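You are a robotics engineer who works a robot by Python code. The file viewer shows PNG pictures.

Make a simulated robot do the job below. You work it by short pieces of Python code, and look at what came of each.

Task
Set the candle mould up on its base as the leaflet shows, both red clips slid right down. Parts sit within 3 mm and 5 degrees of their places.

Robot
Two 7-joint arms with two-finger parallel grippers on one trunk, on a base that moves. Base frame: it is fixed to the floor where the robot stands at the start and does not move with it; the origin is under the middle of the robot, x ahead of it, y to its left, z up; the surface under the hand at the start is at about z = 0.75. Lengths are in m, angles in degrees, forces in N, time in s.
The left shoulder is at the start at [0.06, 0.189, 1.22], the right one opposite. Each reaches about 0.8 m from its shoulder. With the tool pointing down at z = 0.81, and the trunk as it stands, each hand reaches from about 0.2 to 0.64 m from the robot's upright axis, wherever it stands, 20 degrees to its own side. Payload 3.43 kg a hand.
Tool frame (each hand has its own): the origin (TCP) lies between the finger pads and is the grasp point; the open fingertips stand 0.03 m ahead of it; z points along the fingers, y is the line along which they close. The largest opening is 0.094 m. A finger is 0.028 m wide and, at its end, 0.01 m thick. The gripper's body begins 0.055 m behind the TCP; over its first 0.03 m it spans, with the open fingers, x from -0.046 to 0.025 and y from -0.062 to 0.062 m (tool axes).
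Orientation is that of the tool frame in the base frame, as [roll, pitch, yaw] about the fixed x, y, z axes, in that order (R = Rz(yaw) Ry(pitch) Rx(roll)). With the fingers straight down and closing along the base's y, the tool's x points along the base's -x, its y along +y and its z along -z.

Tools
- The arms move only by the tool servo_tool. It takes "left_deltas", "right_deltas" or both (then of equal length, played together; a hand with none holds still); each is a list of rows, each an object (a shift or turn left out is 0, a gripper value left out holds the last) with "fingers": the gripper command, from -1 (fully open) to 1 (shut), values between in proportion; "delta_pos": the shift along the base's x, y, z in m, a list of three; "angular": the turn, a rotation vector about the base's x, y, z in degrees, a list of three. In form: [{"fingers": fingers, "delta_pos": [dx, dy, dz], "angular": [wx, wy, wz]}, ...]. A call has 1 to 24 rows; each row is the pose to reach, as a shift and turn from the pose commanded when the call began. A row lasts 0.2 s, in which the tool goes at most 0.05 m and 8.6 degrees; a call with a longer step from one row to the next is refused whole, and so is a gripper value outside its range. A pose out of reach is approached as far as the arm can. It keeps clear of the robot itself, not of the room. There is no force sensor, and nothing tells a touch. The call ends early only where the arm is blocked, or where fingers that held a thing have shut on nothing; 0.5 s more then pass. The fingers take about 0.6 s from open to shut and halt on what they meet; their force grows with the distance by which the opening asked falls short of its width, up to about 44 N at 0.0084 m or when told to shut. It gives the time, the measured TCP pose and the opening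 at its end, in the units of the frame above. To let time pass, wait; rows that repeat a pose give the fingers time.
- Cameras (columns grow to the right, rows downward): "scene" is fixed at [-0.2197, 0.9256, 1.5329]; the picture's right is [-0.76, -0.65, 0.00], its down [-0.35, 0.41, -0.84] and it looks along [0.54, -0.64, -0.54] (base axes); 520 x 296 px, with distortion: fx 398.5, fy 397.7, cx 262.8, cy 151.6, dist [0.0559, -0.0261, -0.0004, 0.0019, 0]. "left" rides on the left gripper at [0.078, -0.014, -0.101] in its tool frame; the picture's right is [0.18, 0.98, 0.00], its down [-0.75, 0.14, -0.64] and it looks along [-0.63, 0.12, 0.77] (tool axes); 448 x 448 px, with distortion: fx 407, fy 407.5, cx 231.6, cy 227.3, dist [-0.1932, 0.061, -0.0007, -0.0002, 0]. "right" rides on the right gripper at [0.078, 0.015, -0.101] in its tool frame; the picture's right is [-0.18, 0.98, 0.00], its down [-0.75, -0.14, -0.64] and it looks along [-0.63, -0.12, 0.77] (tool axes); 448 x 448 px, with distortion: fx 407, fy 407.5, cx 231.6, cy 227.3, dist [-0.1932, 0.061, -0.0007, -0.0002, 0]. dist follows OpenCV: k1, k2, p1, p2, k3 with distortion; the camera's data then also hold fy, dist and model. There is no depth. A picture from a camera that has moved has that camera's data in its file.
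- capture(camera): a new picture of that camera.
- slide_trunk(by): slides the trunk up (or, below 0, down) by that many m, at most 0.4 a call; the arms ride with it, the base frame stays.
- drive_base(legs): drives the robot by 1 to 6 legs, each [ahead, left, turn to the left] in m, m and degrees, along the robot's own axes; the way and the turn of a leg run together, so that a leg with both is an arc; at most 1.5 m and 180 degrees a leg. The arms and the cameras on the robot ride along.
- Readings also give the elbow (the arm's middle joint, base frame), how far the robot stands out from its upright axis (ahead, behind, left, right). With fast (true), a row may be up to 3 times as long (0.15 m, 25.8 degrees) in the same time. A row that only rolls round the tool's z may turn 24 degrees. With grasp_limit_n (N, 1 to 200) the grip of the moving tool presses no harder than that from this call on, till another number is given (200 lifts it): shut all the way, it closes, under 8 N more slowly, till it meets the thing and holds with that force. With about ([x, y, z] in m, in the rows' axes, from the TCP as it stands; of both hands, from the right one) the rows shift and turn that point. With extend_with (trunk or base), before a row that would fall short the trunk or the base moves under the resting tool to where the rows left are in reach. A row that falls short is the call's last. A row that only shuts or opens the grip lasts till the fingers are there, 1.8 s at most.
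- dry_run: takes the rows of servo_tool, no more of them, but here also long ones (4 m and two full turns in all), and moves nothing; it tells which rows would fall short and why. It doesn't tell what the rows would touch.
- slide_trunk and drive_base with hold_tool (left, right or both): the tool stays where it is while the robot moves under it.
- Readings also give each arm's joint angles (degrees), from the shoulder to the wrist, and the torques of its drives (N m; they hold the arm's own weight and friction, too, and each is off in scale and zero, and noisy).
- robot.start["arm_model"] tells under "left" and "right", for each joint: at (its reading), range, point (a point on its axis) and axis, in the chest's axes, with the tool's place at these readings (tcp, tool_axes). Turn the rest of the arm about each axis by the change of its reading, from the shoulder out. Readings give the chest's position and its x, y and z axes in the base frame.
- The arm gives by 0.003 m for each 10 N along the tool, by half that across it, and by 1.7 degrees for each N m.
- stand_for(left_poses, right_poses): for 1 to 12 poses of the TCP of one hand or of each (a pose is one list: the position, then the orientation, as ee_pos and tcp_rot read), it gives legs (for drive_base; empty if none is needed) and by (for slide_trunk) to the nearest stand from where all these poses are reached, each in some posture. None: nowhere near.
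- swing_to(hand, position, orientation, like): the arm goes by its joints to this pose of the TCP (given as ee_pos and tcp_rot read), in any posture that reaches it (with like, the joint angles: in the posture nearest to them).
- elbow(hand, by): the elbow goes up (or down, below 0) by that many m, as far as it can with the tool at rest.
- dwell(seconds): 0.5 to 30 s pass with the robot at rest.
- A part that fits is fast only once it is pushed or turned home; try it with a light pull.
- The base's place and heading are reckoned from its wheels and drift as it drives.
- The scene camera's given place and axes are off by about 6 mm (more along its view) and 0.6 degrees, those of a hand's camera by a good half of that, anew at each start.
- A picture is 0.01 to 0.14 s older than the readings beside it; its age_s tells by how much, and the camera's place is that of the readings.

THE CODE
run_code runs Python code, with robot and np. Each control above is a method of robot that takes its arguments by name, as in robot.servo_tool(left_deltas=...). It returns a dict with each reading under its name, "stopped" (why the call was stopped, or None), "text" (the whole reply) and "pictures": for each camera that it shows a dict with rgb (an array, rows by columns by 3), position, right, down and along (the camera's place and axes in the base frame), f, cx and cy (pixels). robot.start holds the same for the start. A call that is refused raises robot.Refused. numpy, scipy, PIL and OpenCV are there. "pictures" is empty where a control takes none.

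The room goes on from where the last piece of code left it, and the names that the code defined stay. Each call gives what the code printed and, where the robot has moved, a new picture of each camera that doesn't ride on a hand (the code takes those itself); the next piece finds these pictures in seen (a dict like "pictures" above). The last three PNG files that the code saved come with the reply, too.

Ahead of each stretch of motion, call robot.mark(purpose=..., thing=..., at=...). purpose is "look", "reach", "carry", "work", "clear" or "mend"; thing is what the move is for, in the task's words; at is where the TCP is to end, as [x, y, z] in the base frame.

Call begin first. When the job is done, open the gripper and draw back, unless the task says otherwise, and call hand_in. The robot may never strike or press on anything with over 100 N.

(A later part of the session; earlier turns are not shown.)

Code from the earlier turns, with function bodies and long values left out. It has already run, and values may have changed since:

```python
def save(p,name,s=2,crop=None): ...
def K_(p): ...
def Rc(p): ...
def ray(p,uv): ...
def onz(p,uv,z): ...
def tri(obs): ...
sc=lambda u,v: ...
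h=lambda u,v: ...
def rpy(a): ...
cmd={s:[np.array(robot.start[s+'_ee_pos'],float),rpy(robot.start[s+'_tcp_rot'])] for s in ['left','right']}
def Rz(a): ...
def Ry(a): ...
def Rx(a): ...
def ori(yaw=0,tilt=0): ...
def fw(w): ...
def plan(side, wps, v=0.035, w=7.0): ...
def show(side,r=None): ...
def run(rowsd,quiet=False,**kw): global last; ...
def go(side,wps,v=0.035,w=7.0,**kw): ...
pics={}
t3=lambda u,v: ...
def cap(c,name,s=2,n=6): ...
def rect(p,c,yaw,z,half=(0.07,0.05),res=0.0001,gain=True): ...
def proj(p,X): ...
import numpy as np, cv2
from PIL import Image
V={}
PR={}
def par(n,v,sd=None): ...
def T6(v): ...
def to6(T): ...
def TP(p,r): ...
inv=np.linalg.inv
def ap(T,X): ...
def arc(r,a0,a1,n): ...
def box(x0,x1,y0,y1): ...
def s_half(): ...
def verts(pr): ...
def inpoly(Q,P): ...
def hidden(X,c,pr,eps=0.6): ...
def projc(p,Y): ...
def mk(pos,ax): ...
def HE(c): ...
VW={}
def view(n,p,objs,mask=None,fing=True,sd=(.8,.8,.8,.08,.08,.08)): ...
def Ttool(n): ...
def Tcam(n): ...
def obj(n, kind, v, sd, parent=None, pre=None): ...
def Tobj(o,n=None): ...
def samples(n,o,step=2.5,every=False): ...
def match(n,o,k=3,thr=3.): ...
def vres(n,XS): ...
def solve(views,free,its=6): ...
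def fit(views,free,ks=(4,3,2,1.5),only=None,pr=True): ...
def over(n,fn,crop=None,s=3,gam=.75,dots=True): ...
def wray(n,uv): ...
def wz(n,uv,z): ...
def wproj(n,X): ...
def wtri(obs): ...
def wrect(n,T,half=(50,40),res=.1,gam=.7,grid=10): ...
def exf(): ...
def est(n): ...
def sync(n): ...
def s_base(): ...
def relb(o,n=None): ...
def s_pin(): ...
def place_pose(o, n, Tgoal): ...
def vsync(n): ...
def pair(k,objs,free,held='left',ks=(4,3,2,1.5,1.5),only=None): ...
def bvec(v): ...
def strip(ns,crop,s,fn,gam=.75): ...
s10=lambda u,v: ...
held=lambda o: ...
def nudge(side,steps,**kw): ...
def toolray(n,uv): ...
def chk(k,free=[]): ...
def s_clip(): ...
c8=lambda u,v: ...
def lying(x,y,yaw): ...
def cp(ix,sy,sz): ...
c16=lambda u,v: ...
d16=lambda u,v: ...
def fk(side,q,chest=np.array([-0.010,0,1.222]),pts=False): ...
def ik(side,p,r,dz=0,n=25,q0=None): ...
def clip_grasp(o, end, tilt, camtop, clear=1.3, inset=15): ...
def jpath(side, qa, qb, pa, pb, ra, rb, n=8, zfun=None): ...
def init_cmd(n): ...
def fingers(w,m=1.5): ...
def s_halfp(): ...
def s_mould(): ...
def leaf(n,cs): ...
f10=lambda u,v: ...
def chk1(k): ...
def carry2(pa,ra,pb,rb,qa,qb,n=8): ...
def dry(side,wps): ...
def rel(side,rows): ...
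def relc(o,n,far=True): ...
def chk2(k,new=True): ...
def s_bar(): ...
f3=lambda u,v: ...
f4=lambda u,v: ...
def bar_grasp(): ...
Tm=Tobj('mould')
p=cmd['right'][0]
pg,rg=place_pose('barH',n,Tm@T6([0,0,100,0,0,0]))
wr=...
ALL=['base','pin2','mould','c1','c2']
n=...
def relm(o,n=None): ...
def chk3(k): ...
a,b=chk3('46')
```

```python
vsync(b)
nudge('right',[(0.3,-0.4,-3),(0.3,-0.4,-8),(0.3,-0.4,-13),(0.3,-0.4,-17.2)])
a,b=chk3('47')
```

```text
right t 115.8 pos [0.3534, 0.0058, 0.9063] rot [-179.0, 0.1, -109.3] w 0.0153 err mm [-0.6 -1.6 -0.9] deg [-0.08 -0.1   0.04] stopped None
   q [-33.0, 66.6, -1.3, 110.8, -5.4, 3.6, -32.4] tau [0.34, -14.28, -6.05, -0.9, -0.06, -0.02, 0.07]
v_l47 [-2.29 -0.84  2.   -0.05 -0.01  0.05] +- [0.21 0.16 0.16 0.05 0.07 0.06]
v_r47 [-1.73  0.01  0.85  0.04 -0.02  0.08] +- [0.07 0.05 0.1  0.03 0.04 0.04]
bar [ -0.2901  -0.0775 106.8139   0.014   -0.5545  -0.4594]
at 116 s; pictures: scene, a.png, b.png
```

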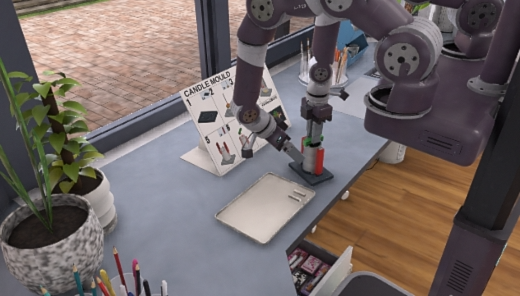

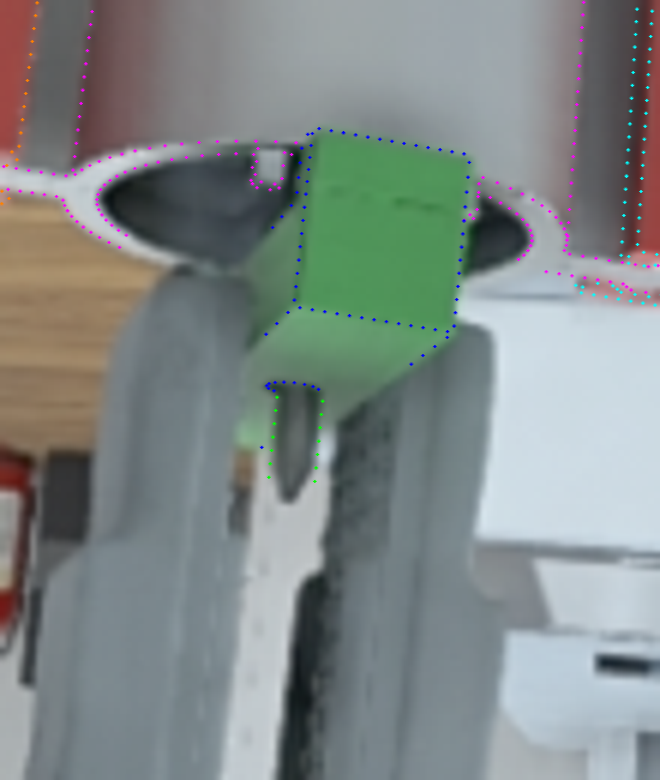

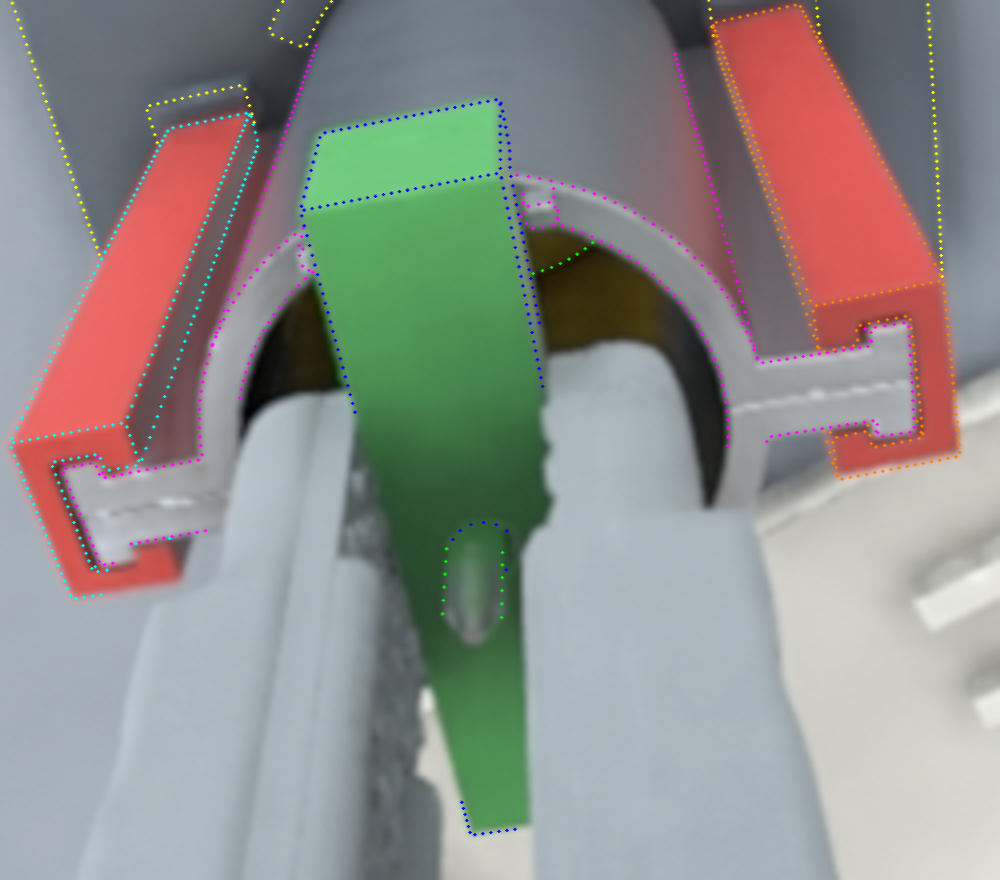

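```python
vsync(b)
nudge('right',[(0.1,0,-2),(0.1,0,-4.6),(0.1,0,-7.0)])
a,b=chk3('48')
```

```text
right t 116.7 pos [0.3546, 0.0048, 0.9007] rot [-179.0, 0.2, -109.2] w 0.0153 err mm [ 0.7 -2.3  1.2] deg [ 0.05 -0.14  0.19] stopped None
   q [-32.9, 67.6, -1.0, 110.0, -6.3, 3.0, -31.6] tau [0.74, -13.24, -5.67, -0.84, -0.23, 0.28, 0.23]
v_l48 [-2.29 -0.9   2.04 -0.06 -0.    0.06] +- [0.21 0.17 0.17 0.05 0.07 0.06]
v_r48 [-1.17 -1.41  0.09  0.1   0.01  0.12] +- [0.06 0.04 0.09 0.03 0.04 0.04]
bar [  0.0302  -0.0952 100.2765   0.0387  -0.6292  -0.3819]
at 117 s; pictures: scene, a.png, b.png
```

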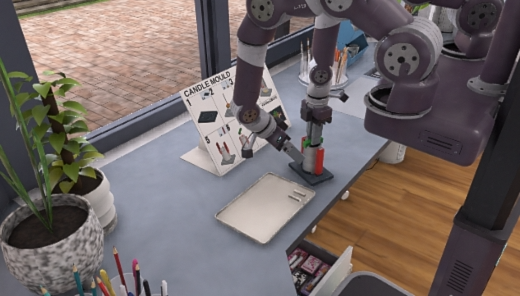

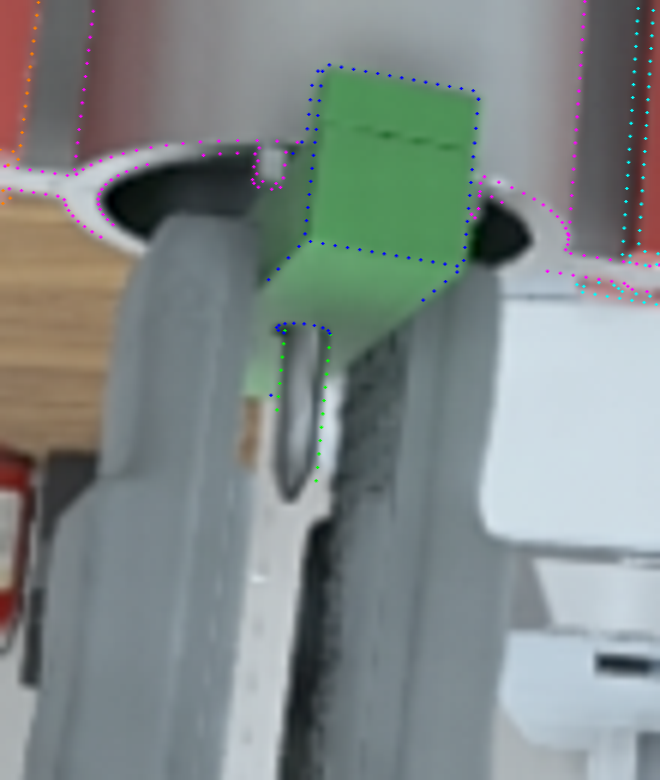

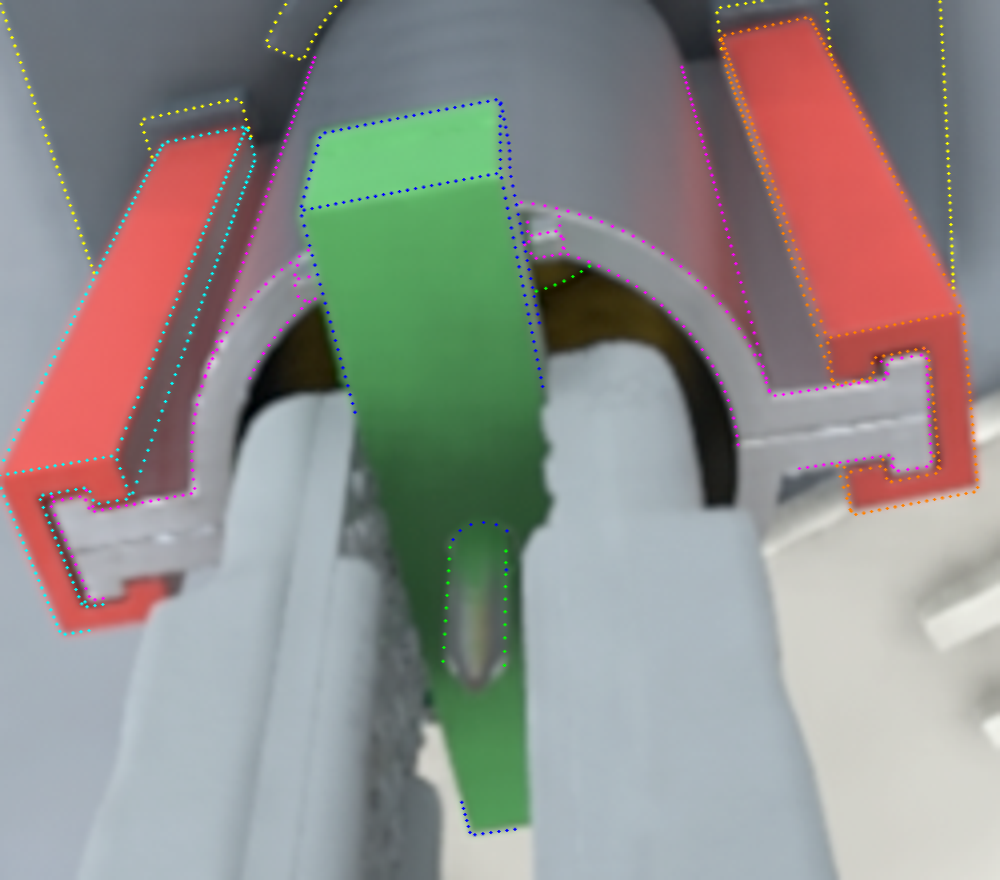

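```python
vsync(a);vsync(b);p=cmd['right'][0]
robot.mark(purpose='clear',thing='green bar',at=list(p+bvec([0,-40,100])))
go('right',[(None,None,fw(0.024))],quiet=True)
rr=plan('right',[(p+bvec([0,0,10]),None,fw(0.028)),(p+bvec([0,0,45]),None,fw(0.055),0.018),(p+bvec([0,-40,100]),None,-1,0.023)])
rl=plan('left',[(cmd['left'][0]+bvec([15,45,25]),None,None,0.01)])
run({'right':rr,'left':rl})
obj('bar','bar',[0,0,100,0,0,0],[3,3,3,3,3,3],'mould')
a,b=pair('49',ALL+['bar'],[],ks=None)
for n in(a,b): PR['v_'+n][1][:3]=1.3;init_cmd(n)
fit([a,b],['v_'+a,'v_'+b],(5,4,3,2),pr=False)
PR['o_c2'][1][5]=PR['o_c1'][1][5]=10;PR['o_mould'][1][:]=2
fit([a,b],['v_'+a,'v_'+b,'o_mould','o_c1','o_c2','o_bar','o_pin2'],(2,1.5,1.5))
fit(['r45','r46','r47','r48'],['o_c1','o_c2'],(1.5,1.5),only=['c1','c2'])
Image.fromarray(pics[a]['rgb'][:280,100:380][::-1,::-1]).resize((1120,1120),Image.LANCZOS).save('a.png')
Image.fromarray(wrect(b,Tobj('base')@T6([0,0,101.2,0,0,0]),(60,50),.1,.8,20)).save('b.png')
```

```text
right t 119.9 pos [0.3416, -0.0313, 0.9997] rot [-179.4, 0.2, -109.3] w 0.0939 err mm [ 0.3 -0.4 -0.3] deg [0.18 0.32 0.01] stopped None
   q [-28.5, 48.6, -1.1, 125.3, -0.6, 7.2, -41.5] tau [0.7, -11.81, -5.83, -1.23, 0.01, 0.02, 0.06]
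left t 119.9 pos [0.3874, 0.1763, 0.942] rot [179.8, 39.8, 71.2] w 0.0935 err mm [0.3 2.  2.5] deg [0.08 0.2  0.16] stopped None
   q [16.4, 54.2, 32.4, 78.1, -137.1, -50.1, 16.7] tau [0.07, -15.9, -8.31, -2.35, -0.02, -0.94, 0.2]
v_l49 [-3.1  -1.09  1.11 -0.02 -0.04  0.04] +- [0.29 0.28 0.37 0.06 0.07 0.06]
v_r49 [-1.37 -0.2   1.14 -0.03 -0.05  0.01] +- [0.31 0.26 0.3  0.06 0.07 0.07]
o_mould [-0.46  0.34  1.54 -0.05  0.09  0.35] +- [0.13 0.36 0.16 0.2  0.09 0.16]
o_c1 [42.93 -0.3  54.05  0.06 -0.12 -1.54] +- [0.09 0.25 0.18 0.26 0.13 0.51]
o_c2 [42.26  0.13 54.08  0.22 -0.01  3.99] +- [0.09 0.25 0.19 0.28 0.13 0.49]
o_bar [ -0.1   -0.69 100.37  -0.04   0.04  -0.8 ] +- [0.09 0.14 0.16 0.34 0.48 0.2 ]
o_pin2 [-0.03  1.12  1.11  0.    0.    0.  ] +- [0.2  0.67 0.   0.   0.   0.  ]
o_c1 [43.06  0.17 52.89 -0.18  0.02 -1.06] +- [0.15 0.16 0.41 0.08 0.08 0.23]
o_c2 [42.52 -0.01 53.3   0.27  0.11  3.04] +- [0.06 0.16 0.38 0.08 0.05 0.22]
at 120 s; pictures: scene, a.png, b.png
```

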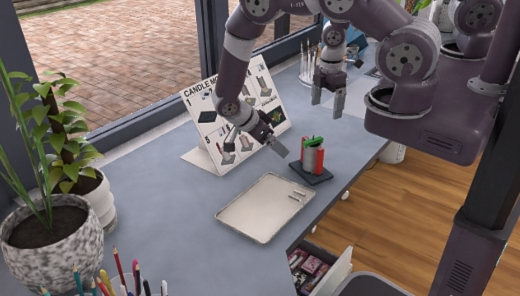

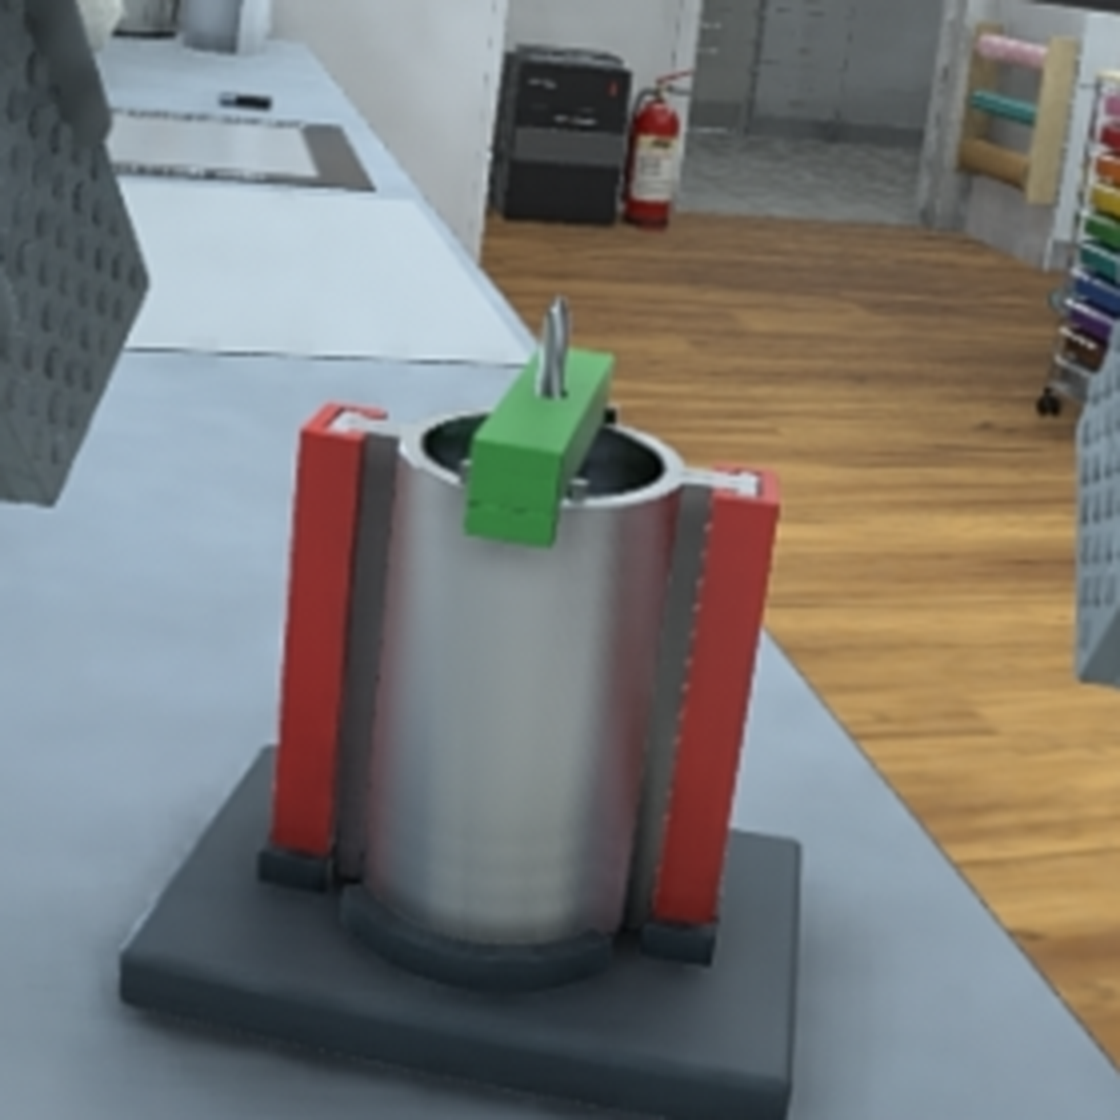

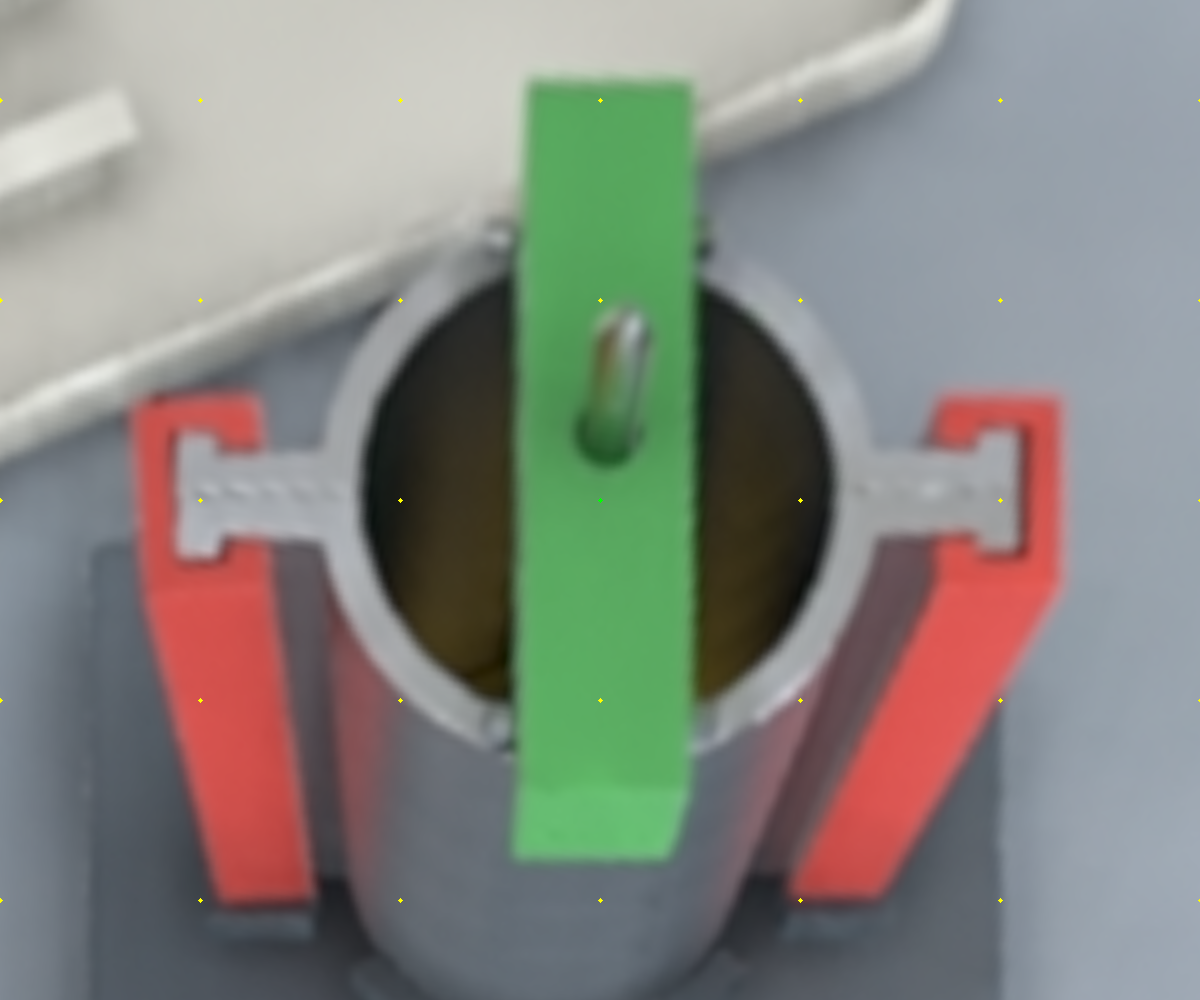

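```python
view('r50',cap('right','r50',0,n=25),ALL+['bar']);V['v_r50']=V['v_r49'].copy()
ims=[]
for n in['r45','r47','r48','r50']:
    T=Tobj('base')@T6([-40.5,0.4,101.2,0,0,0]);res=.05
    xs=np.arange(-11,11,res);ys=np.arange(13,-13,-res);X,Y=np.meshgrid(xs,ys)
    uv=wproj(n,ap(T,np.c_[X.ravel(),Y.ravel(),0*X.ravel()])).reshape(len(ys),len(xs),2).astype(np.float32)
    I=cv2.remap(pics[n]['img'],uv[...,0],uv[...,1],cv2.INTER_CUBIC);red=I[...,0]-I[...,2];ims.append(np.clip(I,0,255).astype(np.uint8))
    def cross(v,c):
        t=(v[:8].mean()+v[-8:].mean())/2;i=np.where(np.diff(np.sign(v-t)))[0];i=i[len(i)//2];return c[i]+(c[i+1]-c[i])*(t-v[i])/(v[i+1]-v[i])
    m=(xs>-8.5)&(xs<-4.2);rr_=np.where(abs(ys)<7.5)[0];e1=-np.degrees(np.arctan(np.polyfit(ys[rr_],[cross(red[i,m],xs[m]) for i in rr_],1)[0]))
    m=(ys>8.2)&(ys<12);cc=np.where((xs>-4.5)&(xs<4.5))[0];e2=np.degrees(np.arctan(np.polyfit(xs[cc],[cross(red[m,j],ys[m]) for j in cc],1)[0]))
    m=(xs>-4.4)&(xs<-0.8);rr_=np.where(abs(ys)<5)[0];e3=-np.degrees(np.arctan(np.polyfit(ys[rr_],[cross(red[i,m],xs[m]) for i in rr_],1)[0]))
    print(n,round(e1,2),round(e2,2),round(e3,2))
Image.fromarray(np.hstack(ims)).save('a.png')
```

```text
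r45 3.23 2.56 2.6
r47 2.74 2.6 1.93
r48 3.25 2.36 1.9
r50 2.97 2.95 2.29
at 120 s; pictures: a.png
```

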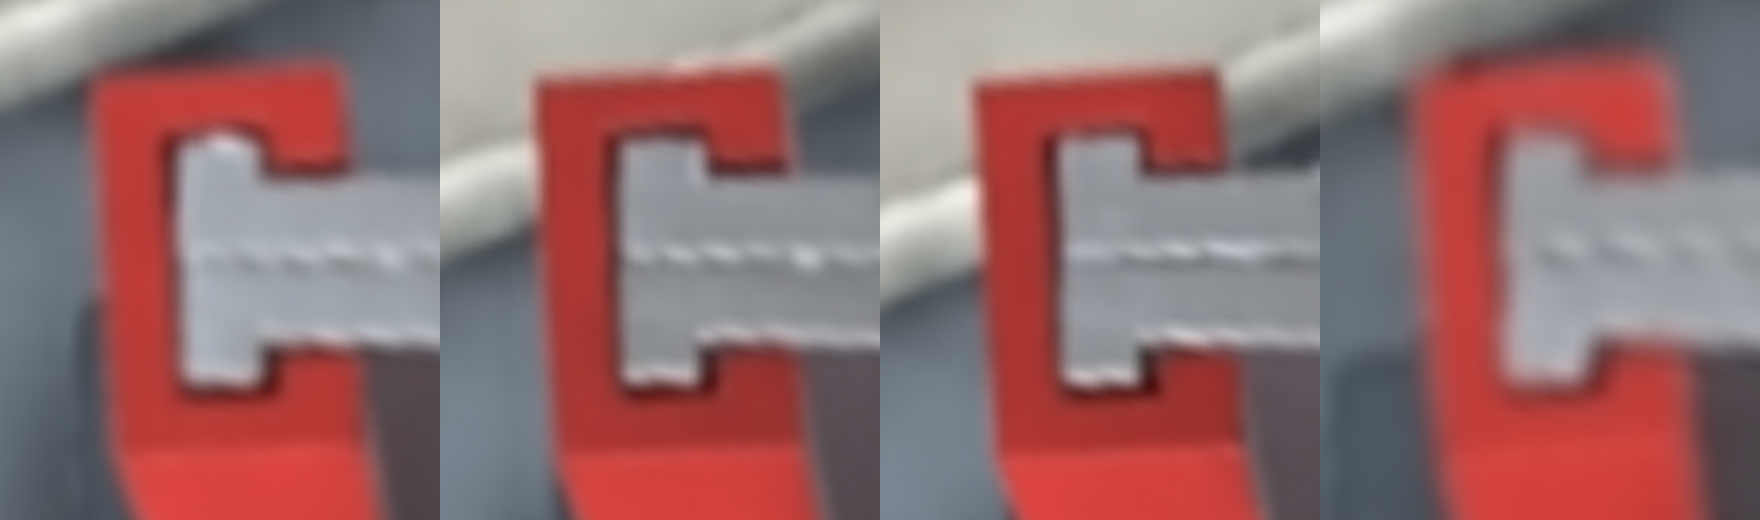

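Request:
hand_in()

```text
Handed in.
```

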